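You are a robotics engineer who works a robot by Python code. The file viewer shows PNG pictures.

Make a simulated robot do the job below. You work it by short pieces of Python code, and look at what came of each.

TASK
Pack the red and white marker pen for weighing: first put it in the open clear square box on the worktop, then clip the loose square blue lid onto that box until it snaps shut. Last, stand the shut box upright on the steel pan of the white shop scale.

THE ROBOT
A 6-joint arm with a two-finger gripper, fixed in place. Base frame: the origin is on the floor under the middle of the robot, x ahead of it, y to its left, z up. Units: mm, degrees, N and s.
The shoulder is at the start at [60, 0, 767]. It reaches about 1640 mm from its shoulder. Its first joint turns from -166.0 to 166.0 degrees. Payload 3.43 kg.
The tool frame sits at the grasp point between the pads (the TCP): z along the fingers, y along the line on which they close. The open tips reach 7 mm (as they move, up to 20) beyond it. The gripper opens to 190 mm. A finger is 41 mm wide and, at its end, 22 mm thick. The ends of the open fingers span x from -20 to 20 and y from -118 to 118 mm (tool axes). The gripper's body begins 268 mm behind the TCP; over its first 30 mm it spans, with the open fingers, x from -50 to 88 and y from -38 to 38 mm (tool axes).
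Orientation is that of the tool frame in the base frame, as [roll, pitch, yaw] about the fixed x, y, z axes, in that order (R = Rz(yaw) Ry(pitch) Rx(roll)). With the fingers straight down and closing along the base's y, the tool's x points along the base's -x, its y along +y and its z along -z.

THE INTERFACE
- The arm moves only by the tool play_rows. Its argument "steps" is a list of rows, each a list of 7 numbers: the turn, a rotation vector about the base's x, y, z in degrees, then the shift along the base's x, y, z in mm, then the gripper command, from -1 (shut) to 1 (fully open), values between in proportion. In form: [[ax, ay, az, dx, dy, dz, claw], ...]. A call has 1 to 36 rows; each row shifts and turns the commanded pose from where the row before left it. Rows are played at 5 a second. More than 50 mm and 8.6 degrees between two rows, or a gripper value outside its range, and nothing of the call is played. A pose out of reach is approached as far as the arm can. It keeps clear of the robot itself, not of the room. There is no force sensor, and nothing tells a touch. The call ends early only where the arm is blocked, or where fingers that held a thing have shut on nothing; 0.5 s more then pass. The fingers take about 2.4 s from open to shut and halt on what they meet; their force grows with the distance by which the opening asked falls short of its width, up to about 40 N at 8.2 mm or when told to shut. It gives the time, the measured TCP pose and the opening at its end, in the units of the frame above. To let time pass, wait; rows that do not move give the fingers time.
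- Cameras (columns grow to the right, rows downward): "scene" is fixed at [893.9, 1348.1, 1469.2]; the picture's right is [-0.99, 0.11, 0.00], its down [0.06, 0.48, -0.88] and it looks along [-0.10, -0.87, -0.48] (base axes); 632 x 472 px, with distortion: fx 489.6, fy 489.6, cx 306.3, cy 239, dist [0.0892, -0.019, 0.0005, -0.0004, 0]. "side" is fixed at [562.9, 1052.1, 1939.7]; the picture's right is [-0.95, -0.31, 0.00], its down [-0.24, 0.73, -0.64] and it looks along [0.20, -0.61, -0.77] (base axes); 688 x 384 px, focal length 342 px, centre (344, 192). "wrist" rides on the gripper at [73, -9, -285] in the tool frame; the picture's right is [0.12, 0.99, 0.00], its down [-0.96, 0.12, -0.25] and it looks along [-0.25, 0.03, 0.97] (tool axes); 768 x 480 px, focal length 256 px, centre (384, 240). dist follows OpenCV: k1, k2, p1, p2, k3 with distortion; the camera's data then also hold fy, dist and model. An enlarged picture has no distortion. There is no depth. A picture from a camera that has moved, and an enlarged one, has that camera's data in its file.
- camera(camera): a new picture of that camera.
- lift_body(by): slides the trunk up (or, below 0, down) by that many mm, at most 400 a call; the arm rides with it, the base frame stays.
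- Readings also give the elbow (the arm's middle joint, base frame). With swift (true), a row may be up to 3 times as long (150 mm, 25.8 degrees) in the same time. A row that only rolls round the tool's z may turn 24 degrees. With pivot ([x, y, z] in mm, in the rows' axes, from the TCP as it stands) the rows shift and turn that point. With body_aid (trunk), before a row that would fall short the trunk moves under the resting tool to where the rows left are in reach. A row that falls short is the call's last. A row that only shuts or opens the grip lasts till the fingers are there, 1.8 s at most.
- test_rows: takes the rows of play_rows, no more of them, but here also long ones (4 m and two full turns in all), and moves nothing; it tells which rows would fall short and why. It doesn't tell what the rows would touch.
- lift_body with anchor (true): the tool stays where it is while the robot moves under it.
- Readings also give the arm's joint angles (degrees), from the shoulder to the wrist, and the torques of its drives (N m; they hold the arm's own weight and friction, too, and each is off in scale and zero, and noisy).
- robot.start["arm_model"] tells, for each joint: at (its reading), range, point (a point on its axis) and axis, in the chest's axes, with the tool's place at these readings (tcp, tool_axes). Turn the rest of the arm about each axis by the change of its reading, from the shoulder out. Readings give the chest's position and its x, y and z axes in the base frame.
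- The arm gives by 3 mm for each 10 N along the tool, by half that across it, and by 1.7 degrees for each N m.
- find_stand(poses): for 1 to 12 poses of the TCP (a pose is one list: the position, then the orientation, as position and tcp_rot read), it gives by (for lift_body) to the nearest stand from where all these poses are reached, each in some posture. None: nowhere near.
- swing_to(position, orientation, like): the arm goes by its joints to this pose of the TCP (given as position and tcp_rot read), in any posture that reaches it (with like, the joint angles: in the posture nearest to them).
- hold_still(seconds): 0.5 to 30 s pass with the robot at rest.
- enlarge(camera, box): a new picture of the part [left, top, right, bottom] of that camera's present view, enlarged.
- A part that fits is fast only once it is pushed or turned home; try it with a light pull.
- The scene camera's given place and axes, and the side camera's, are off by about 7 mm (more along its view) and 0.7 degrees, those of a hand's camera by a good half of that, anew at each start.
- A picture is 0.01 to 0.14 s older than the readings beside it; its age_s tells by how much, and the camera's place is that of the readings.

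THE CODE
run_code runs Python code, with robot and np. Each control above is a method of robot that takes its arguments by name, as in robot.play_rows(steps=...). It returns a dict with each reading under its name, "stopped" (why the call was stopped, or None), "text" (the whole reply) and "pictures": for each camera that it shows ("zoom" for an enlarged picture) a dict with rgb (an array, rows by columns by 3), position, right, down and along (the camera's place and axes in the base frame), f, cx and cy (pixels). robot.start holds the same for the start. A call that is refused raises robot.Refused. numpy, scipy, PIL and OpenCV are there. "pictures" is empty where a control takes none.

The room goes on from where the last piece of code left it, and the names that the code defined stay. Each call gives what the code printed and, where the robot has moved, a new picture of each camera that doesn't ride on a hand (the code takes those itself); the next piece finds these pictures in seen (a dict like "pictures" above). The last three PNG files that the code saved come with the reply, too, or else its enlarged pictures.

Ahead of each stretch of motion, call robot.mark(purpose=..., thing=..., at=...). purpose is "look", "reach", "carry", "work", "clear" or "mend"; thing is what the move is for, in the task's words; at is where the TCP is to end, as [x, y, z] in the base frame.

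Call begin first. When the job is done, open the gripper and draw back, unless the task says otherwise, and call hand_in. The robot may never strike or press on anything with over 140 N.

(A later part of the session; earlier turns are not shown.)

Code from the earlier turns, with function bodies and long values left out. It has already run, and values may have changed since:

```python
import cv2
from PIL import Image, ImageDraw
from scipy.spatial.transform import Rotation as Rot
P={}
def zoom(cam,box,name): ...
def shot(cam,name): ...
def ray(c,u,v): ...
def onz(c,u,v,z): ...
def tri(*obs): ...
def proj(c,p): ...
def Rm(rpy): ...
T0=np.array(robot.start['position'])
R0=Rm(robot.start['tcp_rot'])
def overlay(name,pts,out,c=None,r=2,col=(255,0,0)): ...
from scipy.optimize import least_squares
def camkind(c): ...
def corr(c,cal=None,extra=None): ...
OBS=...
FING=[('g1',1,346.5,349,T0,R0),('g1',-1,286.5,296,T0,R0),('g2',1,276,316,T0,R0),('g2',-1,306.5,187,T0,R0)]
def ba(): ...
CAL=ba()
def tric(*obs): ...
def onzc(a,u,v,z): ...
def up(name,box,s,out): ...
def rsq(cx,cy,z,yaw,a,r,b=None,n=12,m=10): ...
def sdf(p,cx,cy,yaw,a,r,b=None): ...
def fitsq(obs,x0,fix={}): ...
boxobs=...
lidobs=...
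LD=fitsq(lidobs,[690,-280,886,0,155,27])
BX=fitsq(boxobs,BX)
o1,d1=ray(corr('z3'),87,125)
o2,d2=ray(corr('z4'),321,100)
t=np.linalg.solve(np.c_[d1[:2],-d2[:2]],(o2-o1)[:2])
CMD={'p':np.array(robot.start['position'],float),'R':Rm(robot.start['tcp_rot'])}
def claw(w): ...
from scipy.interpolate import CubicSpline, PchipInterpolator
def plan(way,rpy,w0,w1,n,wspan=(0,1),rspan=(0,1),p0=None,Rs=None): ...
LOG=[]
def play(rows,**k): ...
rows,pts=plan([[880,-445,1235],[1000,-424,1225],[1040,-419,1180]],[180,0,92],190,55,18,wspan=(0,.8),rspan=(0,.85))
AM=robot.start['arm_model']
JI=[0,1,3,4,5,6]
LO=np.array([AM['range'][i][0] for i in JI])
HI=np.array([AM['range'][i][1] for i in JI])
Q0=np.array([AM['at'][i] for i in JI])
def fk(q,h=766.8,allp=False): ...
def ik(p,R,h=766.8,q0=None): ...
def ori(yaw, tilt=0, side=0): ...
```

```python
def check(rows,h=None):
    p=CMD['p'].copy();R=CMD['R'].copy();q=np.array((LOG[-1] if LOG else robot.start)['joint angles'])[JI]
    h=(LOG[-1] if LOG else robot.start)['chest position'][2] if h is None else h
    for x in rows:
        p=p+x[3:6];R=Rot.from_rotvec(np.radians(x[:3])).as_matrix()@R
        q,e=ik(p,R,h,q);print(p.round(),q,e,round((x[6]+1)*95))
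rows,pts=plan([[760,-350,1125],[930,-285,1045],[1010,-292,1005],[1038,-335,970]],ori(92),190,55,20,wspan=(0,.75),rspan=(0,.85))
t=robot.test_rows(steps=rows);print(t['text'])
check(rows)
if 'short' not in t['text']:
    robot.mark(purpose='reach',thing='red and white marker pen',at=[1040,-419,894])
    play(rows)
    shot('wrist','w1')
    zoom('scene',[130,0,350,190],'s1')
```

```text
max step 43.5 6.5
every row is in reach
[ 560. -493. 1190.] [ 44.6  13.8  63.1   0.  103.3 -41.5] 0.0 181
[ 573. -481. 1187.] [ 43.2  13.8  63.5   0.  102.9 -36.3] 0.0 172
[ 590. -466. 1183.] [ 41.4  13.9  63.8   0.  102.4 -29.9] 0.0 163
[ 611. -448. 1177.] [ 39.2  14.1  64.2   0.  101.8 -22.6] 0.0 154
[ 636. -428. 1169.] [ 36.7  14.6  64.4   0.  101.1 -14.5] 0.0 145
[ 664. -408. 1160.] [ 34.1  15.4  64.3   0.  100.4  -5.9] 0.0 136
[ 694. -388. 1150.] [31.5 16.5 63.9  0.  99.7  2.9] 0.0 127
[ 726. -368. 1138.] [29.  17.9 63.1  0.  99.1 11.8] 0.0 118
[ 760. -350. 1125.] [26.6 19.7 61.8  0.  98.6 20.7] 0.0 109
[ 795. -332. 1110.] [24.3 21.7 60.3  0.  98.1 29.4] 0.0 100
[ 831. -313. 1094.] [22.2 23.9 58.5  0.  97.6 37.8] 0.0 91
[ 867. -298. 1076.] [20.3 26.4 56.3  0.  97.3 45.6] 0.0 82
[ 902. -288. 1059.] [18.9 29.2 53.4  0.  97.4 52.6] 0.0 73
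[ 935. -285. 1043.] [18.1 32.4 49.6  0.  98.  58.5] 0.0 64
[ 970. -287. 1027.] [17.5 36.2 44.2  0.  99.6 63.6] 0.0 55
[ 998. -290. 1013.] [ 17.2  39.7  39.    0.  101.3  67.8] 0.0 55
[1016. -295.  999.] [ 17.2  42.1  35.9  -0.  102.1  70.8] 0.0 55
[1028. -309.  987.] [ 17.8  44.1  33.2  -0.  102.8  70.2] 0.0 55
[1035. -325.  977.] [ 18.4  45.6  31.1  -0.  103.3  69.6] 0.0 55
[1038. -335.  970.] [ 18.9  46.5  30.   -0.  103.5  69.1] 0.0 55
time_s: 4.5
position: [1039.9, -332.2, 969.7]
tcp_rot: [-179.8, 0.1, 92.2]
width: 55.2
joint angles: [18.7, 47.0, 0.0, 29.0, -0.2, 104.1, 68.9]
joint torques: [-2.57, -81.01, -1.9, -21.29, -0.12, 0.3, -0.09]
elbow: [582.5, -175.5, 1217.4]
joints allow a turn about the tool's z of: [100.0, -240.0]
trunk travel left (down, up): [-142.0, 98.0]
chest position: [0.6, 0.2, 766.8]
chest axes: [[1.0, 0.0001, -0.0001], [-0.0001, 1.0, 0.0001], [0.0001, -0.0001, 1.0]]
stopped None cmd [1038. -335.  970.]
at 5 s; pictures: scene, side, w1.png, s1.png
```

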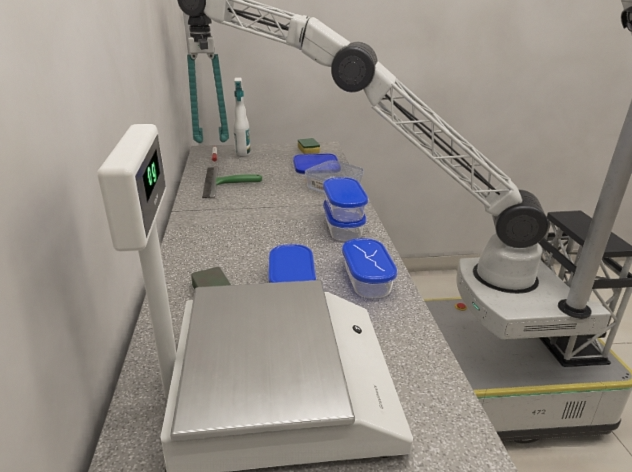

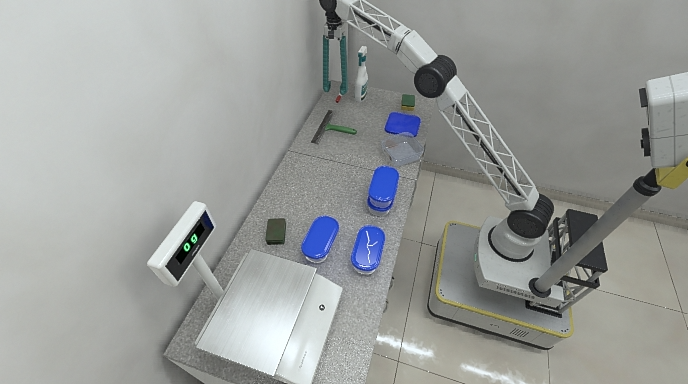

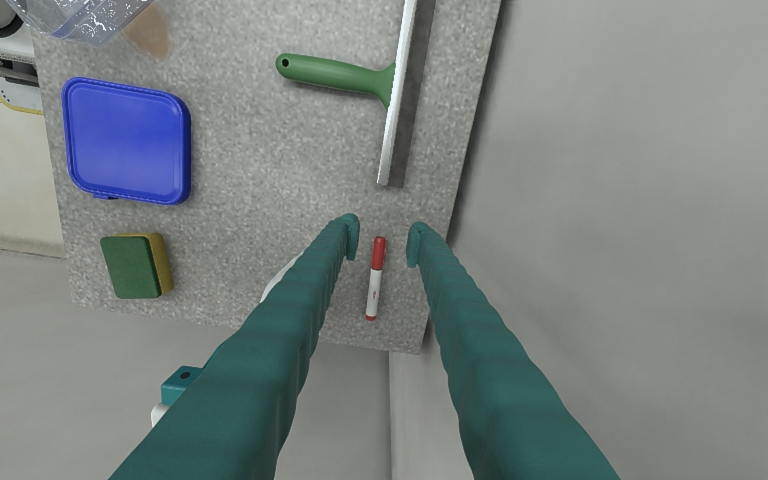

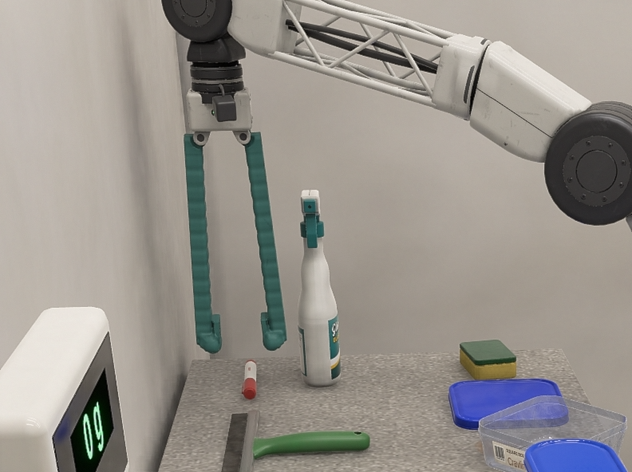

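```python
print(fk(np.array(LOG[-1]['joint angles'])[JI]))
zoom('scene',[175,105,250,165],'s2')
zoom('wrist',[290,195,480,330],'wz5')
zoom('wrist',[20,55,260,215],'wz6')
zoom('side',[300,70,380,115],'s3')
for n in['s2','wz5','wz6']: Image.fromarray(P[n]['rgb']).save(n+'.png')
```

```text
(array([1040.35144864, -332.83618897,  969.86104165]), array([[-0.04107446,  0.99915262, -0.0026404 ],
       [ 0.9991528 ,  0.0410674 , -0.00267492],
       [-0.00256422, -0.00274803, -0.99999296]]))
at 5 s; pictures: s2.png, wz5.png, wz6.png
```

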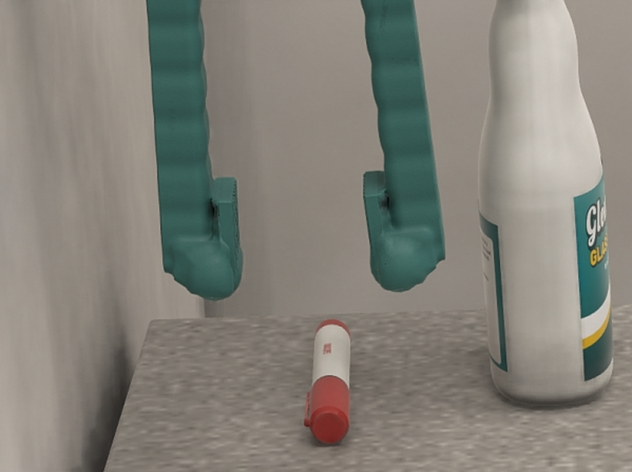

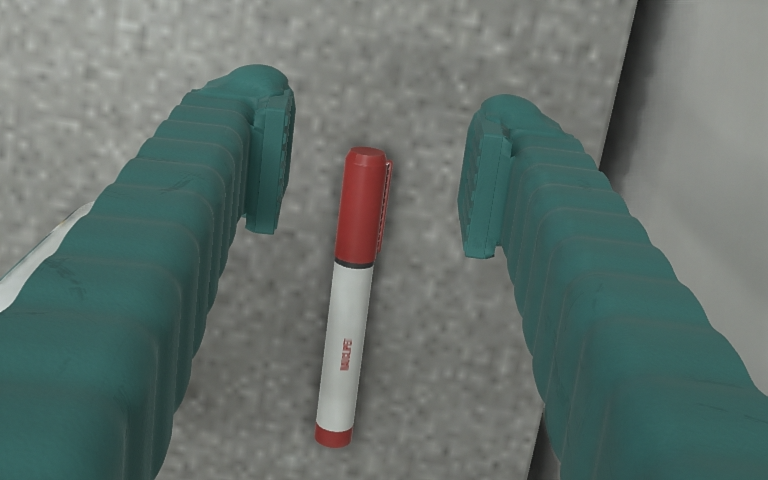

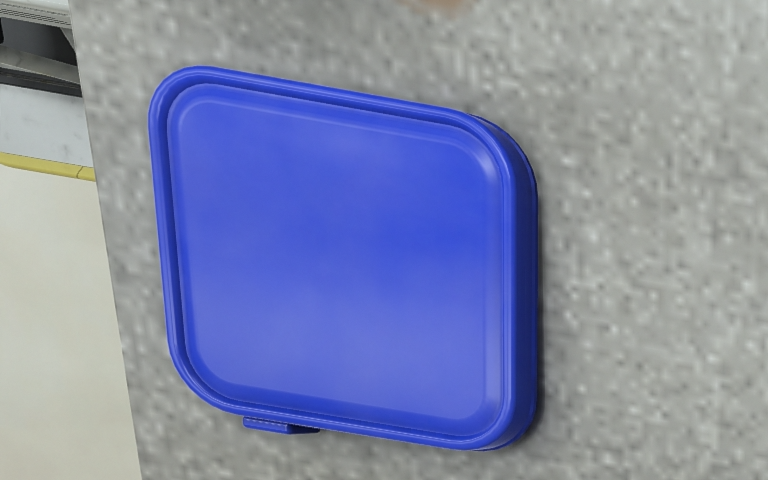

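```python
POSE={}
for n in['w0','wz1','wz2','wz3','wz4','g3','f1','f2']: POSE[n]=0
for n in['w1','wz5','wz6']: POSE[n]=1
def zq(cam,box,name,pose=None):
    P[name]=robot.enlarge(camera=cam,box=box)['pictures']['zoom']
    if pose is not None: POSE[name]=pose
for i,b in enumerate([[20,0,276,160],[250,0,506,160],[40,160,296,320],[190,80,446,240],[280,220,536,380]]): zq('wrist',b,f't1_{i}',1)
zq('side',[290,80,400,141],'sd1');zq('side',[330,100,440,161],'sd2');zq('side',[280,125,390,186],'sd3')
zq('scene',[170,140,270,215],'sc1');zq('scene',[255,140,355,215],'sc2')
EX={}
def cc(n,cal=None,ex=None):
    ex=EX if ex is None else ex
    return corr(n,cal,ex.get(POSE.get(n)))
def ortho(n,z,x0=550,x1=1140,y0=-555,y1=60,s=1.0,gray=True):
    c=cc(n);X,Y=np.meshgrid(np.arange(x0,x1,s),np.arange(y0,y1,s))
    uv=proj(c,np.c_[X.ravel(),Y.ravel(),np.full(X.size,z)]).astype(np.float32)-0.5
    im=cv2.remap(P[n]['rgb'],uv[:,0].reshape(X.shape),uv[:,1].reshape(X.shape),cv2.INTER_LINEAR,borderValue=0)
    return im
def match(a,b,z=872,ps=44,sr=8,thr=.55,reg=(550,1140,-555,60)):
    A=ortho(a,z,*reg);B=ortho(b,z,*reg);out=[]
    def prep(I):
        ok=(I.min(2)>50)&((I.max(2).astype(int)-I.min(2))<28)
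        g=I.mean(2).astype(np.float32);g=cv2.GaussianBlur(g,(0,0),1.2)-cv2.GaussianBlur(g,(0,0),6);return g,ok
    ga,oa=prep(A);gb,ob=prep(B)
    for y in range(sr,A.shape[0]-ps-sr,ps):
        for x in range(sr,A.shape[1]-ps-sr,ps):
            if oa[y-sr:y+ps+sr,x-sr:x+ps+sr].mean()<.995 or ob[y-sr:y+ps+sr,x-sr:x+ps+sr].mean()<.995: continue
            r=cv2.matchTemplate(gb[y-sr:y+ps+sr,x-sr:x+ps+sr],ga[y:y+ps,x:x+ps],cv2.TM_CCOEFF_NORMED)
            j,i=np.unravel_index(r.argmax(),r.shape)
            if r.max()<thr or min(i,j)==0 or max(i,j)==2*sr: continue
            dx=i-sr+.5*(r[j,i-1]-r[j,i+1])/(r[j,i-1]-2*r[j,i]+r[j,i+1]);dy=j-sr+.5*(r[j-1,i]-r[j+1,i])/(r[j-1,i]-2*r[j,i]+r[j+1,i])
            pa=np.array([reg[0]+x+ps/2,reg[2]+y+ps/2,z]);pb=pa+[dx,dy,0]
            out.append((proj(cc(a),pa)[0],proj(cc(b),pb)[0],dx,dy))
    return out
MT={}
def addm(As,Bs,**k):
    for a in As:
        for b in Bs:
            m=match(a,b,**k)
            if len(m)>=2:
                MT[a,b]=(np.array([x[0] for x in m]),np.array([x[1] for x in m]))
                d=np.array([x[2:] for x in m]);print(a,b,len(m),d.mean(0).round(1),d.std(0).round(1))
t1=[f't1_{i}' for i in range(5)]
addm(['wz1','wz2','wz3','w0'],t1)
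addm(['sd1','sd2','sd3'],t1+['wz2','wz3','wz4'])
addm(['sc1','sc2'],t1)
```

```text
wz1 t1_3 4 [-1.5  1. ] [0. 0.]
wz2 t1_1 2 [-1.4  1. ] [0.1 0. ]
wz2 t1_3 5 [-1.5  0.9] [0. 0.]
wz2 t1_4 2 [-1.5  0.8] [0. 0.]
wz3 t1_2 4 [-1.2  1.1] [0.1 0. ]
w0 t1_1 4 [-1.4  1. ] [0.1 0. ]
w0 t1_2 13 [-1.4  1. ] [0.1 0.1]
w0 t1_3 16 [-1.5  0.9] [0.3 0.1]
w0 t1_4 2 [-1.3  0.9] [0.1 0. ]
sd1 t1_0 2 [-1.5  1.8] [0.  0.1]
sd1 t1_1 8 [-0.6  2.5] [0.4 0.4]
sd1 t1_2 8 [-1.1  1. ] [0.1 0.2]
sd1 t1_3 20 [-1.2  1.7] [0.8 0.3]
sd1 wz2 13 [0.9 1. ] [0.2 0.3]
sd1 wz4 20 [0.8 0.9] [0.9 0.4]
sd2 t1_0 3 [-1.7  2.1] [0.  0.2]
sd2 t1_1 2 [-1.2  2.2] [0.1 0.1]
sd2 t1_2 9 [-1.5  1.1] [0.2 0.3]
sd2 t1_3 17 [-1.2  1.8] [0.2 0.2]
sd2 wz2 8 [0.5 1.1] [0.1 0.1]
sd2 wz3 4 [-0.4 -0.4] [0.1 0.1]
sd2 wz4 15 [0.4 0.9] [0.2 0.2]
sd3 t1_0 2 [-1.7  2.4] [0.1 0.1]
sd3 t1_1 3 [-1.9  3.3] [1.9 0.1]
sc1 t1_1 4 [0.3 3.1] [1.6 0.3]
sc1 t1_3 8 [0.1 2. ] [0.7 0.3]
sc1 t1_4 2 [0.7 1. ] [0.1 0. ]
sc2 t1_0 3 [-1.4  2.1] [0.  0.2]
sc2 t1_2 13 [-1.4  0.9] [0.5 0.2]
sc2 t1_3 8 [-1.2  1.5] [0.2 0.2]
at 5 s; pictures: 042_zoom.png, 043_zoom.png, 044_zoom.png
```

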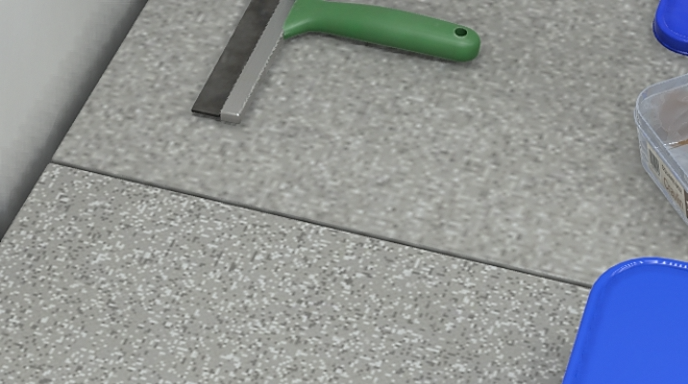

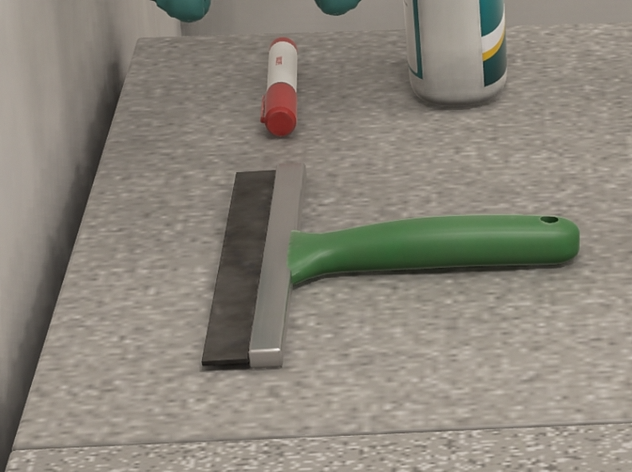

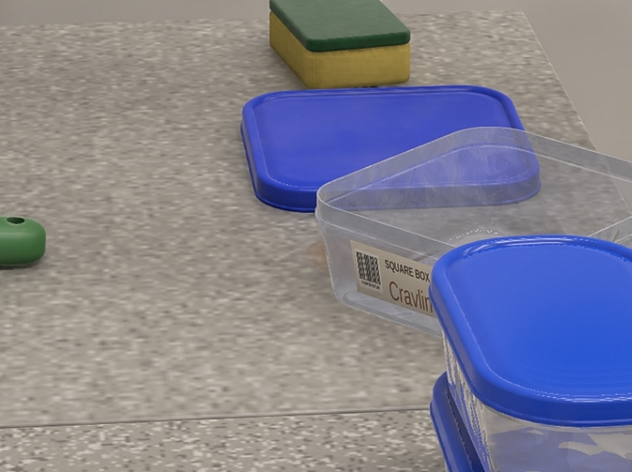

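```python
TP={0:(T0,R0),1:(np.array(LOG[-1]['position']),Rm(LOG[-1]['tcp_rot']))}
PAD=[('f1',0,-1,1,384,160),('f1',0,-1,-1,377,395),('f2',0,1,1,308,148),('f2',0,1,-1,256,387),
     ('wz5',1,-1,1,281,112),('wz5',1,-1,-1,273,233),('wz5',1,1,1,482,137),('wz5',1,1,-1,465,257)]
def rays(c,uv):
    d=np.array(c['along'])+np.outer((uv[:,0]-c['cx'])/c['f'],c['right'])+np.outer((uv[:,1]-c['cy'])/c['f'],c['down'])
    return c['position'],d
def plane(c,uv,z):
    o,d=rays(c,uv);return o+d*((z-o[2])/d[:,2])[:,None]
def truepose(k,ex=None):
    ex=EX if ex is None else ex
    T,R=TP[k];e=ex.get(k,np.zeros(6));c=T+R@np.array([73,-9,-285.]);Q=Rot.from_rotvec(np.radians(e[3:])).as_matrix()
    return c+e[:3]+Q@(T-c),Q@R
ZT=872.
def ba2():
    global CAL,EX,ZT
    names=list(OBS);ks=sorted(TP);n=len(ks)
    x0=np.concatenate([CAL.ravel(),[107,-4,ZT,16,92,-30,27,-25],np.zeros(6*n)]+[tric(*OBS[m])[0] for m in names])
    def res(x):
        cal=x[:18].reshape(3,6);a,b,zt,pw=x[18:22];pd=x[22:26].reshape(2,2);ex=dict(zip(ks,x[26:26+6*n].reshape(n,6)));pts=x[26+6*n:].reshape(-1,3)
        r=[(cal/np.array([[4,4,7,.4,.4,.4]]*2+[[2.3,2.3,4,.25,.25,.25]])).ravel(),[(a-110)/5,(b+5)/4]]
        for k in ks: r.append(np.r_[(truepose(k,ex)[0]-TP[k][0])/.8,ex[k][3:]/.1])
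        cs={}
        def C(im):
            if im not in cs: cs[im]=cc(im,cal,ex)
            return cs[im]
        for m,p in zip(names,pts):
            for im,u,v in OBS[m]: r.append((proj(C(im),p)[0]-[u,v])/2.0)
        for im,s,u,v,T,R in FING:
            T,R=truepose(0,ex);r.append((proj(C(im),T+R@np.array([0,s*a,b]))[0]-[u,v])/2.0)
        for im,k,sy,sx,u,v in PAD:
            T,R=truepose(k,ex);r.append((proj(C(im),T+R@np.array([sx*pw,sy*pd[k,0],pd[k,1]]))[0]-[u,v])/3.0)
        for (i,j),(ua,ub) in MT.items():
            sg=.25 if (i in POSE and j in POSE) else .7
            r.append(((plane(C(i),ua,zt)-plane(C(j),ub,zt))[:,:2]/sg).ravel())
        d=dict(zip(names,pts))
        r.append([(d['backc'][2]-zt)/1.,(d['frontc'][2]-zt)/1.]+[(d['pan1'][2]-d[k][2])/1. for k in('pan2','pan3','pan4')])
        return np.concatenate(r)
    s=least_squares(res,x0,loss='soft_l1',max_nfev=25)
    x=s.x;CAL=x[:18].reshape(3,6);ZT=x[20];EX=dict(zip(ks,x[26:26+6*n].reshape(n,6)))
    cov=np.linalg.inv(s.jac.T@s.jac)
    print('cost',round(s.cost,1),len(s.fun),'\n',CAL.round(2),x[18:26].round(1),'sd zt',np.sqrt(cov[20,20]).round(2));print({k:v.round(2) for k,v in EX.items()})
    for m,p in zip(names,x[26+6*n:].reshape(-1,3)): print(m,p.round(1),end='; ')
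    print()
ba2()
def tric(*obs): return tri(*[(cc(a),u,v) for a,u,v in obs])
def onzc(a,u,v,z): return onz(cc(a),u,v,z).round(1)
def intool(im,u,v,k,x=0):
    T,R=truepose(k);o,d=ray(cc(im),u,v);o=R.T@(o-T);d=R.T@d
    return (o+d*(x-o[0])/d[0]).round(1)
for u,v in[(236,180),(240,230),(243,262),(240,282),(232,294),(215,300),(197,293),(180,283),(163,270),(364,174),(368,230),(370,258),(374,277),(383,288),(398,292),(418,285),(445,259)]:
    print(intool('s2',u,v,1),intool('s2',u,v,1,12))
print('pen',tric(('wz5',366,155),('s2',329,425)),tric(('wz5',333,440),('s2',333,334)),onzc('wz5',354,265,ZT+17),onzc('wz5',335,260,ZT+10),onzc('wz5',374,264,ZT+10),onzc('wz5',317,425,ZT+10),onzc('wz5',353,429,ZT+10))
print(truepose(1))
```

```text
cost 50.3 557 
 [[ 0.8  -2.17 -7.75  0.24 -0.27 -0.28]
 [ 2.08 -0.68  2.79  0.08  0.63  0.13]
 [-0.29 -0.14  6.16  0.06  0.01 -0.04]] [107.6  -5.8 872.   18.4  87.2 -37.   28.6 -29.4] sd zt 2.72
{0: array([-0.07,  0.69, -0.23,  0.02,  0.05,  0.02]), 1: array([ 0.47, -0.52,  0.14, -0.04,  0.01,  0.03])}
backc [1136.3 -549.3  871.8]; frontc [ 557.1 -550.6  871.8]; sq [1056.4 -276.6  880.7]; cap [1037.  -352.2  882.6]; noz [ 936.4 -385.8 1131.4]; pan1 [1011.5  600.7  972.9]; pan2 [783.4 601.8 973.2]; pan3 [783.1 915.6 972.7]; pan4 [1011.2  915.3  972.8]; T [733.3 700.3 936.9]; 
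[  0.   25.  -32.4] [ 12.   24.2 -35.7]
[  0.   25.5 -10.2] [ 12.   24.7 -13.8]
[ 0.  25.6  4.1] [12.  24.8  0.4]
[-0.  27.8 13. ] [12.  27.   9.3]
[ 0.  31.8 18.2] [12.  31.  14.5]
[ 0.  39.4 20.5] [12.  38.5 16.8]
[ 0.  46.8 17. ] [12.  45.9 13.3]
[ 0.  53.6 12.2] [12.  52.6  8.5]
[ 0.  60.2  6. ] [12.  59.2  2.4]
[  0.  -29.9 -32.6] [ 12.  -30.3 -36. ]
[  0.  -29.5  -7.7] [ 12.  -29.9 -11.3]
[  0.  -29.3   4.8] [ 12.  -29.7   1.2]
[  0.  -30.3  13.5] [ 12.  -30.7   9.8]
[  0.  -33.8  18.6] [ 12.  -34.1  14.9]
[  0.  -40.2  20.8] [ 12.  -40.5  17. ]
[  0.  -49.1  18. ] [ 12.  -49.4  14.3]
[  0.  -61.8   6.8] [ 12.  -62.    3.1]
pen (array([1036.9, -354. ,  882.3]), [0.3, 0.3]) (array([1042.7, -488.3,  881.6]), [0.2, 0.2]) [1039.  -400.4  889. ] [1030.8 -402.2  882. ] [1047.6 -401.3  882. ] [1034.6 -481.7  882. ] [1050.9 -481.   882. ]
(array([1040.34138473, -332.91549374,  969.89197326]), array([[-0.03892947,  0.9992353 , -0.00364732],
       [ 0.99923895,  0.03892014, -0.0025949 ],
       [-0.00245096, -0.00374556, -0.99998998]]))
at 5 s; pictures: none, as the robot has not moved
```

```python
CMD['p']=np.array([1040.0,-333.0,969.8]);CMD['R']=CMD['R']@R0.T@Rm([180,0,180])
print(Rot.from_matrix(CMD['R']).as_euler('xyz',degrees=True))
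rows,pts=plan([[1040,-385,940],[1039.8,-414,912],[1039.8,-421,891.5]],ori(92.3),55,44,8,wspan=(0,.7))
t=robot.test_rows(steps=rows);print(t['text'])
if 'short' not in t['text']:
    robot.mark(purpose='reach',thing='red and white marker pen',at=[1040,-421,891])
    play(rows)
    zoom('scene',[180,130,250,180],'s4')
    zoom('wrist',[290,165,480,320],'wz7')
    zoom('side',[310,75,380,115],'s5')
```

```text
[-1.79899825e+02  9.98251624e-02  9.21001745e+01]
max step 21.2 0.0
every row is in reach
time_s: 6.6
position: [1038.5, -422.7, 892.1]
tcp_rot: [179.9, -0.1, 92.5]
width: 44.1
joint angles: [23.4, 48.4, 0.0, 35.0, 0.2, 96.5, 64.2]
joint torques: [-2.35, -81.0, -1.96, -20.91, -0.17, 0.33, -0.06]
elbow: [574.0, -223.1, 1202.1]
joints allow a turn about the tool's z of: [100.0, -230.0]
trunk travel left (down, up): [-142.0, 98.0]
chest position: [0.6, 0.2, 766.8]
chest axes: [[1.0, 0.0, -0.0001], [0.0, 1.0, 0.0001], [0.0001, -0.0001, 1.0]]
stopped None cmd [1039.8 -421.   891.5]
at 7 s; pictures: scene, side, s4.png, wz7.png, s5.png
```

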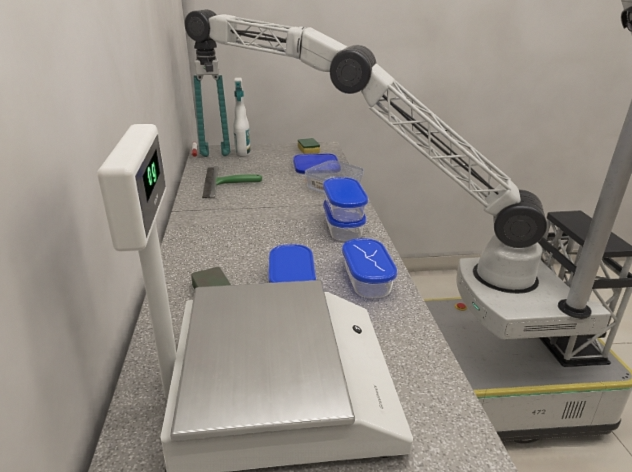

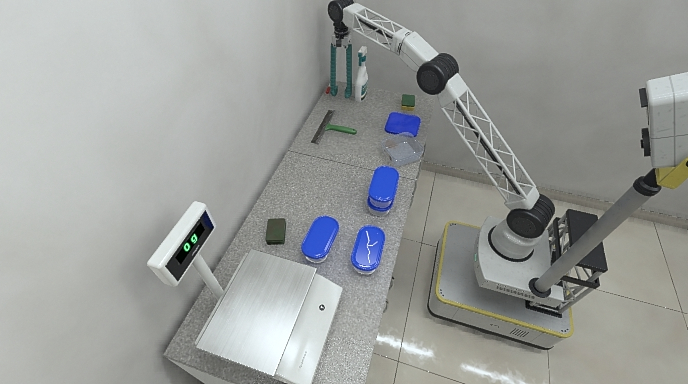

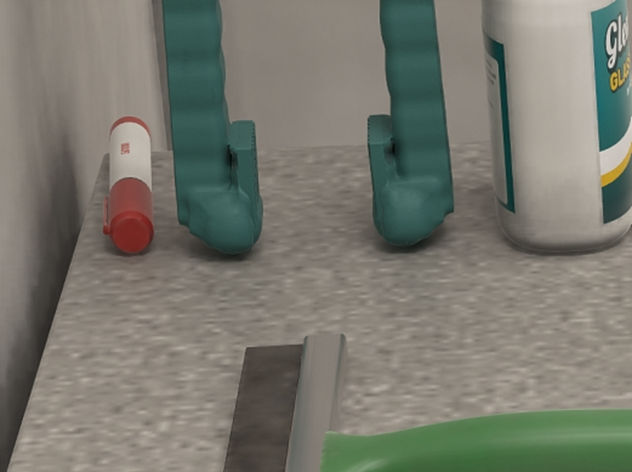

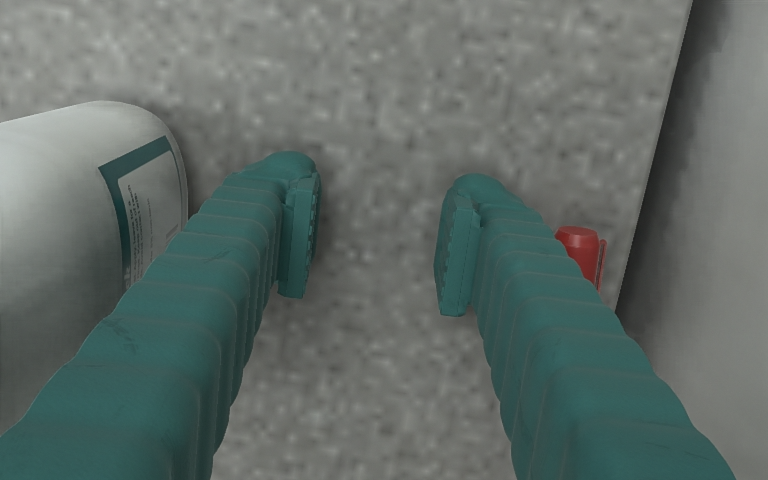

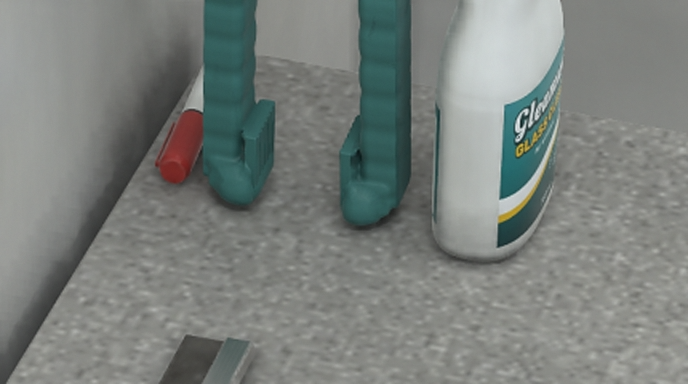

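```python
TP[2]=(np.array(LOG[-1]['position']),Rm(LOG[-1]['tcp_rot']));POSE['wz7']=2
print('cap',tric(('wz7',577,236),('s4',131,236),('s5',173,171)))
print('tail',onzc('s4',129,132,882),'cap',onzc('s4',131,236,882.3))
o1,d1=ray(cc('z3'),87,125);o2,d2=ray(cc('z4'),321,100);o3,d3=ray(cc('w1'),389,400)
for (oa,da),(ob,db) in [((o1,d1),(o2,d2)),((o3,d3),(o2,d2))]:
    t=np.linalg.solve(np.c_[da[:2],-db[:2]],(ob-oa)[:2]);print('wall corner',oa+da*t[0])
for i,b in enumerate([[20,0,276,160],[250,0,506,160],[250,120,506,280]]): zq('wrist',b,f't2_{i}',2)
shot('wrist','w2');POSE['w2']=2
zoom('wrist',[320,280,480,480],'wz8');POSE['wz8']=2
zoom('scene',[140,0,330,170],'s6')
```

```text
cap (array([1112.2, -412.5,  880.7]), [0.5, 0.4, 0.4])
tail [1124.4 -545.8  882. ] cap [1111.2 -406.7  882.3]
wall corner [1149.59001849 -904.22687     763.60291195]
wall corner [1143.01466391 -882.37978791  649.31589189]
at 7 s; pictures: w2.png, wz8.png, s6.png
```

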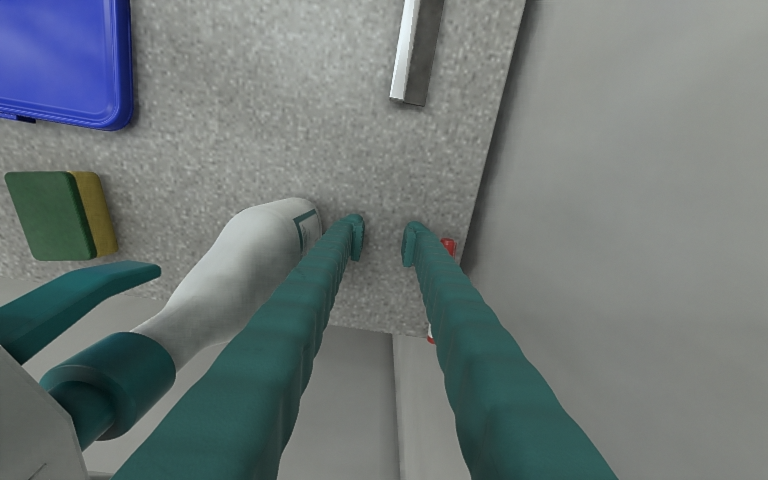

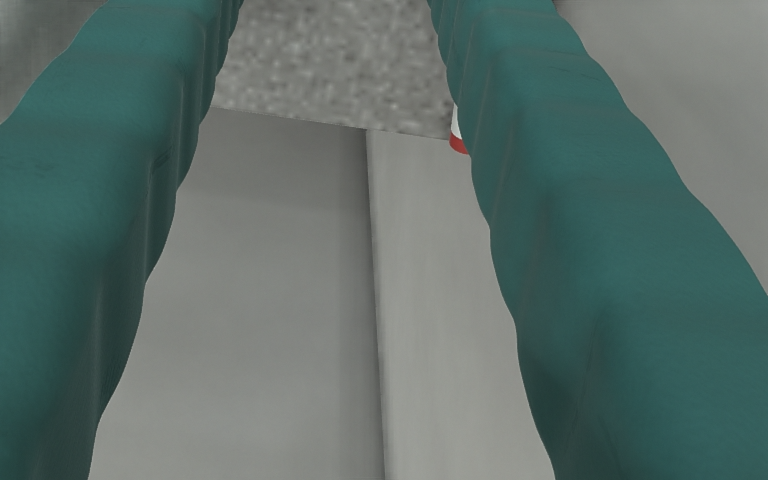

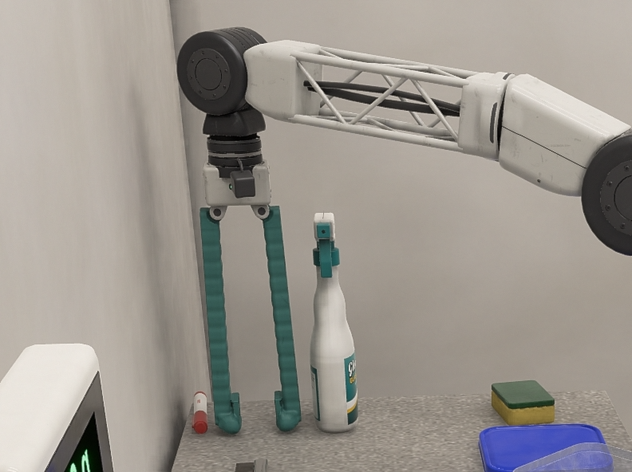

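```python
t2=[f't2_{i}' for i in range(3)]
addm(['wz2','w0','t1_1','t1_3','t1_4'],t2+['wz7'])
ba2()
obs=[('z3',87,125),('z3',80,60),('z4',321,100),('z4',322,20),('wz8',367,135),('wz8',376,300),('wz8',385,475),('w1',389.5,360),('w1',391.5,470),('g3',140,382),('g3',70,464)]
A=[];b=[]
for im,u,v in obs:
    o,d=ray(cc(im),u,v);n=np.array([d[1],-d[0]]);n/=np.linalg.norm(n);A.append(n);b.append(n@o[:2])
A=np.array(A);b=np.array(b);s=np.linalg.lstsq(A,b,rcond=None)[0];print('corner',s,(A@s-b).round(1))
print('back edge',onzc('wz7',692,3,ZT),onzc('wz7',616,310,ZT),'side edge',onzc('wz8',215,108,ZT),onzc('wz8',445,139,ZT))
print('cap',tric(('wz7',577,236),('s4',131,236),('s5',173,171)))
print('cap end',onzc('wz7',577,227,ZT+2),onzc('wz7',577,238,ZT+16),'clip',onzc('wz7',606,243,ZT+11),'cap side',onzc('wz7',599,243,ZT+9))
print('tail',onzc('wz8',450,145,ZT+9),onzc('wz8',467,154,ZT+16),onzc('wz8',455,107,ZT+9))
def ony(im,u,v,y):
    o,d=ray(cc(im),u,v);return (o+d*(y-o[1])/d[1]).round(1)
print('wrist',ony('s6',177,68,-385),'body',ony('s6',203,185,-400),ony('s6',200,210,-410))
print(fk(np.array(LOG[-1]['joint angles'])[JI],allp=True)[2].round())
print(truepose(2)[0])
for u,v in[(254,125),(260,200),(262,228),(256,245),(235,254),(212,248),(195,236),(178,223),(373,190),(374,225),(383,241),(401,247),(425,236),(454,211)]:
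    print(intool('s4',u,v,2),intool('s4',u,v,2,12))
```

```text
wz2 t2_1 5 [0.7 1.1] [0.1 0.1]
wz2 t2_2 2 [0.7 1. ] [0.2 0.1]
w0 t2_0 4 [0.4 1.1] [0.1 0.1]
w0 t2_1 7 [-0.6  1.1] [2.6 0.1]
w0 t2_2 2 [0.7 1.1] [0.1 0.1]
t1_3 t2_0 4 [0.4 1.1] [0. 0.]
t1_3 t2_1 5 [0.6 1. ] [0.2 0.5]
cost 95.7 621 
 [[ 0.87 -2.2  -7.83  0.24 -0.28 -0.28]
 [ 2.07 -0.67  2.83  0.08  0.62  0.12]
 [-0.35  0.08  6.29  0.07  0.02 -0.05]] [107.6  -5.8 872.1  18.3  87.  -37.7  28.5 -30. ] sd zt 2.71
{0: array([ 0.13,  1.  , -0.12,  0.01,  0.04,  0.03]), 1: array([ 0.78,  0.06,  0.28, -0.05,  0.02,  0.04]), 2: array([-0.47, -0.59, -0.23,  0.02, -0.01, -0.01])}
backc [1136.6 -548.9  871.9]; frontc [ 557.6 -550.4  871.9]; sq [1056.7 -276.3  880.8]; cap [1037.3 -351.9  882.7]; noz [ 936.8 -385.5 1131.5]; pan1 [1011.6  600.8  973. ]; pan2 [783.6 601.9 973.3]; pan3 [783.2 915.7 972.8]; pan4 [1011.2  915.4  972.9]; T [733.4 700.4 937. ]; 
corner [1150.97863049 -904.39137281] [-0.9 -0.8 -0.7 -0.5  2.   0.8 -0.3  1.3 -0.7  5.8 -6. ]
back edge [1136.5 -322.9  872.1] [1136.9 -442.1  872.1] side edge [ 987.5 -550.7  872.1] [1115.5 -549.5  872.1]
cap (array([1112.4, -413.2,  880.3]), [0.1, 0.2, 0.3])
cap end [1113.4 -410.9  874.1] [1110.2 -412.2  888.1] clip [1122.9 -413.4  883.1] cap side [1120.9 -414.3  881.1]
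tail [1116.3 -546.7  881.1] [1124.1 -545.9  888.1] [1114.2 -523.7  881.1]
wrist [1090.5 -385.  1315. ] body [1076.3 -400.  1185.2] [1083.9 -410.  1154.8]
[[  60.    0.  552.]
 [  61.    0.  767.]
 [ 575. -222. 1201.]
 [ 720. -285. 1267.]
 [1037. -422. 1307.]
 [1037. -422. 1237.]]
[1038.08534547 -423.21844358  891.85489976]
[  0.   22.  -29.9] [ 12.   21.4 -33.6]
[ 0.  22.4  1.4] [12.  21.8 -2.5]
[ 0.  22.7 13.2] [12.  22.1  9.3]
[ 0.  25.7 20.3] [12.  25.1 16.3]
[ 0.  34.5 23.7] [12.  33.8 19.7]
[ 0.  43.4 20.7] [12.  42.7 16.7]
[ 0.  49.7 15.3] [12.  49.  11.3]
[ 0.  56.   9.5] [12.  55.2  5.6]
[  0.  -23.2  -0.7] [ 12.  -23.5  -4.6]
[  0.  -22.4  14.1] [ 12.  -22.7  10.1]
[ -0.  -25.5  21.1] [ 12.  -25.8  17. ]
[  0.  -32.6  24. ] [ 12.  -32.8  19.9]
[  0.  -42.7  19.8] [ 12.  -42.8  15.7]
[  0.  -55.2   9.7] [ 12.  -55.3   5.7]
at 7 s; pictures: none, as the robot has not moved
```

```python
for h in(847,857):
    for p,o in[([1115.5,-480.5,888.5],ori(183,-7)),([1108,-480,925],ori(183,-7)),([1070,-450,950],ori(170,-6))]:
        print(h,p,*ik(np.array(p),o,h))
robot.mark(purpose='mend',thing='red and white marker pen',at=[1115,-480,888])
r=robot.lift_body(by=85);print(r['text']);LOG.append(r)
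CMD['p']=CMD['p']+[0,0,85]
rows,pts=plan([[1062,-445,958],[1085,-466,940],[1106,-480,922]],ori(183,-7),44,162,18,wspan=(.55,1),rspan=(0,.78))
t=robot.test_rows(steps=rows);print(t['text'])
def extent(rows):
    p=CMD['p'].copy();R=CMD['R'].copy()
    for x in rows:
        p=p+x[3:6];R=Rot.from_rotvec(np.radians(x[:3])).as_matrix()@R;w=(x[6]+1)*95
        tip=np.array([[a,b*(w/2+35),5] for a in(-25,25) for b in(-1,1)])@R.T+p
        body=np.array([[a,b,-268] for a in(-50,98) for b in(-46,46)])@R.T+p
        print(p.round(),round(w),'tip x',tip[:,0].min().round(),tip[:,0].max().round(),'body x',body[:,0].min().round(),body[:,0].max().round(),'z',body[:,2].min().round())
extent(rows)
```

```text
847 [1115.5, -480.5, 888.5] [ 25.7  55.1  30.3   3.4  88.4 -28.6] 0.0
847 [1108, -480, 925] [ 25.8  55.3  25.7   3.4  92.8 -28.5] 0.0
847 [1070, -450, 950] [ 24.6  47.5  39.7   1.5  87.  -14.6] 0.0
857 [1115.5, -480.5, 888.5] [ 25.7  54.8  32.2   3.4  86.9 -28.7] 0.0
857 [1108, -480, 925] [ 25.8  54.7  28.2   3.4  90.9 -28.6] 0.0
857 [1070, -450, 950] [ 24.6  47.3  41.2   1.5  85.7 -14.6] 0.0
time_s: 8.3
position: [1039.4, -421.9, 974.3]
tcp_rot: [179.9, -0.1, 92.5]
width: 44.1
joint angles: [23.4, 48.6, 0.0, 34.7, 0.1, 96.6, 64.2]
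joint torques: [-2.73, -82.06, -1.61, -20.46, -0.19, 0.05, -0.11]
elbow: [578.5, -222.1, 1283.0]
trunk travel left (down, up): [-227.0, 13.0]
chest position: [0.5, 0.2, 851.1]
chest axes: [[1.0, 0.0, -0.0001], [0.0, 1.0, 0.0001], [0.0001, -0.0001, 1.0]]
max step 8.0 8.1
every row is in reach
[1041. -422.  975.] 44 tip x 982.0 1100.0 body x 984.0 1091.0 z 1243.0
[1043. -425.  974.] 44 tip x 982.0 1104.0 body x 976.0 1095.0 z 1240.0
[1046. -428.  972.] 44 tip x 984.0 1108.0 body x 968.0 1099.0 z 1237.0
[1049. -431.  969.] 44 tip x 987.0 1111.0 body x 959.0 1104.0 z 1233.0
[1053. -435.  966.] 44 tip x 991.0 1114.0 body x 952.0 1108.0 z 1229.0
[1057. -440.  962.] 44 tip x 997.0 1117.0 body x 946.0 1111.0 z 1224.0
[1061. -444.  959.] 44 tip x 1005.0 1119.0 body x 942.0 1113.0 z 1219.0
[1066. -449.  955.] 44 tip x 1014.0 1119.0 body x 940.0 1113.0 z 1214.0
[1071. -454.  951.] 44 tip x 1024.0 1119.0 body x 941.0 1113.0 z 1208.0
[1076. -459.  947.] 45 tip x 1034.0 1119.0 body x 944.0 1113.0 z 1203.0
[1081. -463.  943.] 60 tip x 1044.0 1120.0 body x 948.0 1112.0 z 1199.0
[1086. -467.  939.] 75 tip x 1054.0 1119.0 body x 955.0 1111.0 z 1194.0
[1091. -470.  935.] 89 tip x 1065.0 1118.0 body x 961.0 1110.0 z 1189.0
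[1095. -473.  931.] 104 tip x 1067.0 1125.0 body x 963.0 1115.0 z 1185.0
[1099. -476.  928.] 118 tip x 1070.0 1129.0 body x 967.0 1118.0 z 1182.0
[1102. -478.  925.] 133 tip x 1073.0 1133.0 body x 970.0 1121.0 z 1179.0
[1105. -479.  923.] 147 tip x 1075.0 1136.0 body x 972.0 1124.0 z 1177.0
[1106. -480.  922.] 162 tip x 1076.0 1137.0 body x 974.0 1125.0 z 1176.0
at 8 s; pictures: scene, side
```

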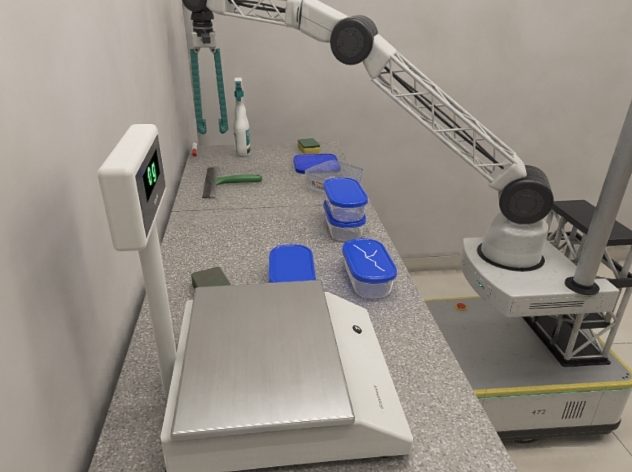

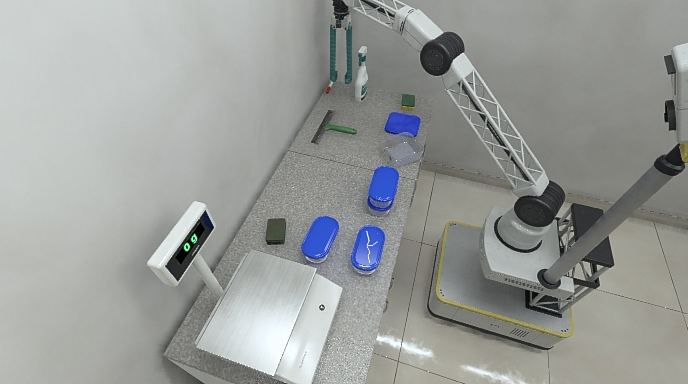

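```python
CMD['p']=np.array([1039.4,-421.6,975.0])
rows,pts=plan([[1062,-445,958],[1085,-466,940],[1106,-480,922]],ori(183,-7),44,162,18,wspan=(.5,.95),rspan=(0,.78))
play(rows)
def newpose():
    k=max(TP)+1;TP[k]=(np.array(LOG[-1]['position']),Rm(LOG[-1]['tcp_rot']));return k
k=newpose()
shot('wrist','w3');POSE['w3']=k
zoom('wrist',[270,170,500,314],'wz9');POSE['wz9']=k
zoom('scene',[140,10,330,170],'s7')
```

```text
max step 7.9 8.1
time_s: 12.4
position: [1105.7, -480.1, 922.4]
tcp_rot: [-180.0, 6.8, -177.1]
width: 162.1
joint angles: [25.8, 54.5, 0.0, 28.2, 3.3, 91.3, -28.5]
joint torques: [-2.58, -86.89, -1.91, -21.07, 0.02, -0.07, -0.09]
elbow: [603.4, -262.4, 1224.7]
joints allow a turn about the tool's z of: [200.0, -140.0]
trunk travel left (down, up): [-227.0, 13.0]
chest position: [0.5, 0.1, 851.2]
chest axes: [[1.0, 0.0, -0.0001], [0.0, 1.0, 0.0002], [0.0001, -0.0002, 1.0]]
stopped None cmd [1106. -480.  922.]
at 12 s; pictures: scene, side, w3.png, wz9.png, s7.png
```

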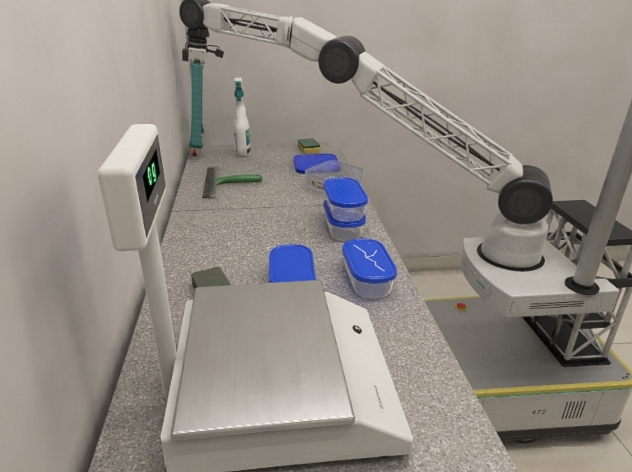

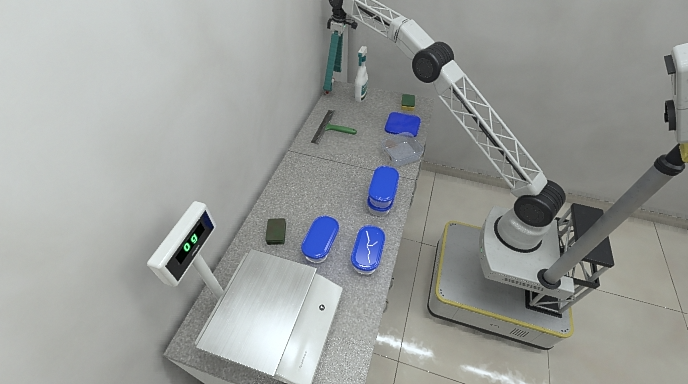

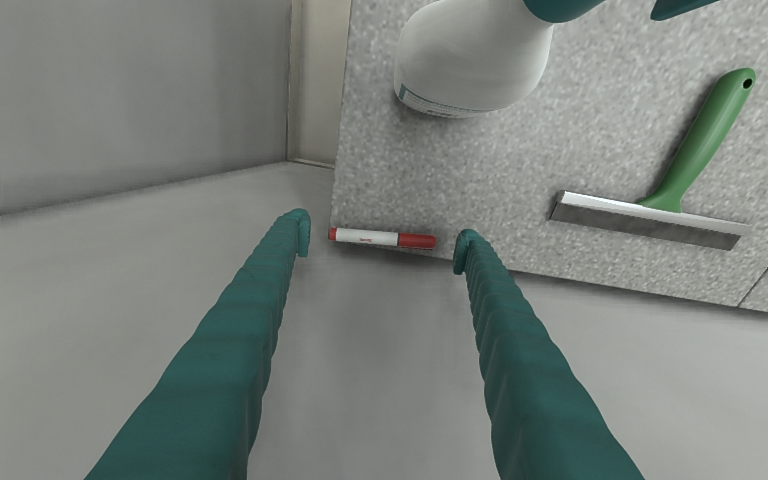

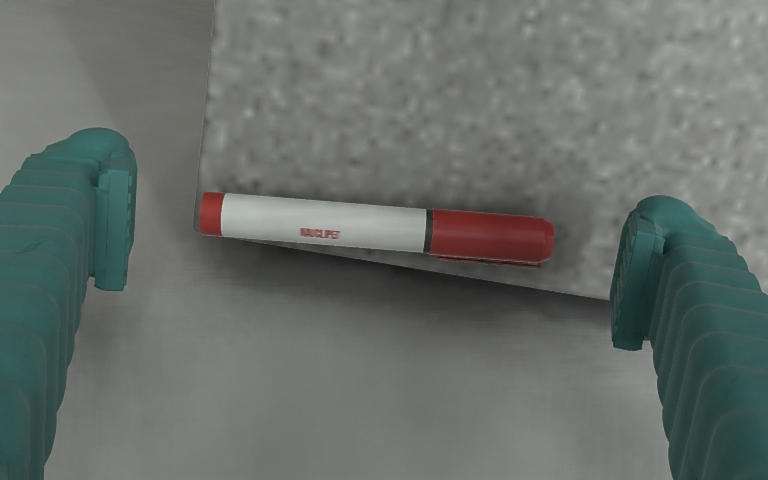

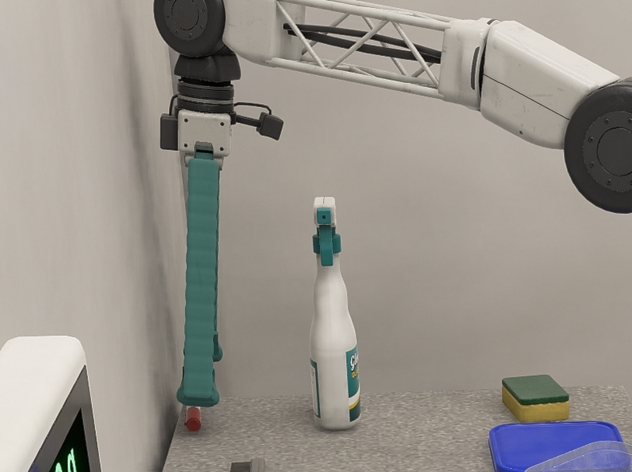

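```python
a=onzc('wz9',200,213,ZT+8.3);b=onzc('wz9',554,241,ZT+8.7);print(a,b,(a+b)/2,np.linalg.norm(a-b),np.degrees(np.arctan2(*(b-a)[1::-1])))
print('table corner',onzc('wz9',194,231,ZT))
zoom('wrist',[230,120,350,195],'wz10');POSE['wz10']=k
obs=[('z3',87,125),('z3',80,60),('z4',321,100),('z4',322,20),('wz8',367,135),('wz8',376,300),('wz8',385,475),('w1',389.5,360),('w1',391.5,470),('w3',5,215),('w3',270,164),('g3',140,382),('g3',70,464)]
A=[];bb=[]
for im,u,v in obs:
    o,d=ray(cc(im),u,v);n=np.array([d[1],-d[0]]);n/=np.linalg.norm(n);A.append(n);bb.append(n@o[:2])
A=np.array(A);bb=np.array(bb);s=np.linalg.lstsq(A,bb,rcond=None)[0];print('corner',s,(A@s-bb).round(1))
zoom('scene',[170,120,230,165],'s8')
```

```text
[1125.  -548.3  880.4] [1112.3 -410.4  880.8] [1118.65 -479.35  880.6 ] 138.4841507176904 95.26185330333985
table corner [1136.4 -551.4  872.1]
corner [1150.96742464 -904.39904367] [-0.9 -0.8 -0.7 -0.5  2.   0.8 -0.3  1.3 -0.6 -0.1 -0.   5.8 -6. ]
at 12 s; pictures: wz10.png, s8.png
```

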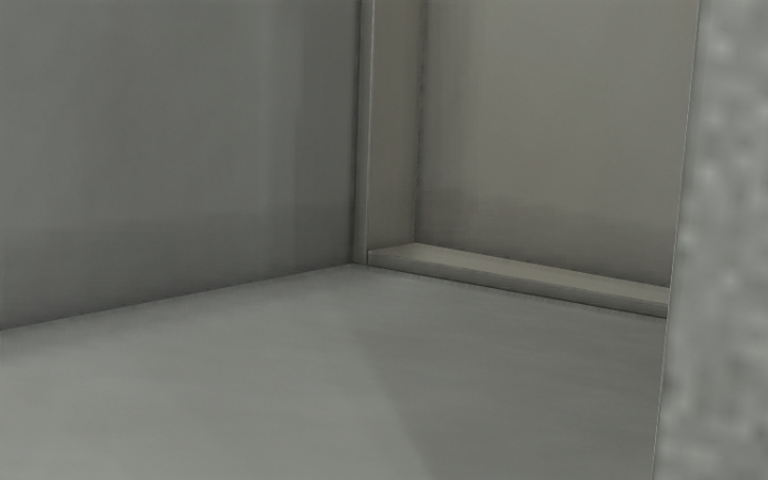

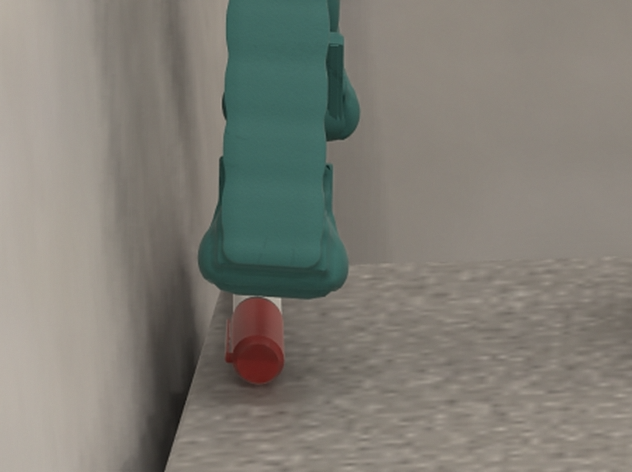

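```python
rows,pts=plan([[1113.5,-479.4,905],[1116.6,-479.2,888.8]],ori(183.6,-7),162,152,5,wspan=(.2,1))
play(rows)
k=newpose();zoom('wrist',[270,170,500,314],'wz11');POSE['wz11']=k
im=P['wz11']['rgb'].astype(int);m=(im[...,0]>110)&(im[...,0]>1.8*im[...,1])
ys,xs=np.nonzero(m);print(xs.min(),xs.max(),ys.mean())
a=onzc('wz11',xs.min(),ys[xs<xs.min()+12].mean(),ZT+8.3);b=onzc('wz11',xs.max()+1,ys[xs>xs.max()-12].mean(),ZT+8.5)
T,R=truepose(k);ta,tb=R.T@(a-T),R.T@(b-T);print(ta.round(1),tb.round(1))
if max(abs(ta[0]),abs(tb[0]))<8 and abs(ta[1]+tb[1])<6:
    play([[0,0,0,0,0,0,claw(142)],[0,0,0,0,0,0,claw(132)]])
    zoom('wrist',[270,170,500,314],'wz12');POSE['wz12']=k
zoom('side',[300,70,370,110],'s9')
```

```text
max step 9.4 0.1
time_s: 14.2
position: [1115.4, -480.2, 888.7]
tcp_rot: [-179.9, 7.1, -176.5]
width: 150.8
joint angles: [25.7, 55.1, 0.0, 30.9, 3.5, 87.9, -29.2]
joint torques: [-2.74, -88.55, -1.22, -21.54, -0.05, 0.06, -0.04]
elbow: [609.6, -261.4, 1218.3]
joints allow a turn about the tool's z of: [200.0, -140.0]
trunk travel left (down, up): [-227.0, 13.0]
chest position: [0.5, 0.1, 851.1]
chest axes: [[1.0, 0.0, -0.0002], [0.0, 1.0, 0.0002], [0.0002, -0.0002, 1.0]]
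stopped None cmd [1116.6 -479.2  888.8]
181 544 228.74766053565665
[ -3.7 -68.2   8.9] [ 1.4 58.5  7.9]
at 14 s; pictures: scene, side, wz11.png, s9.png
```

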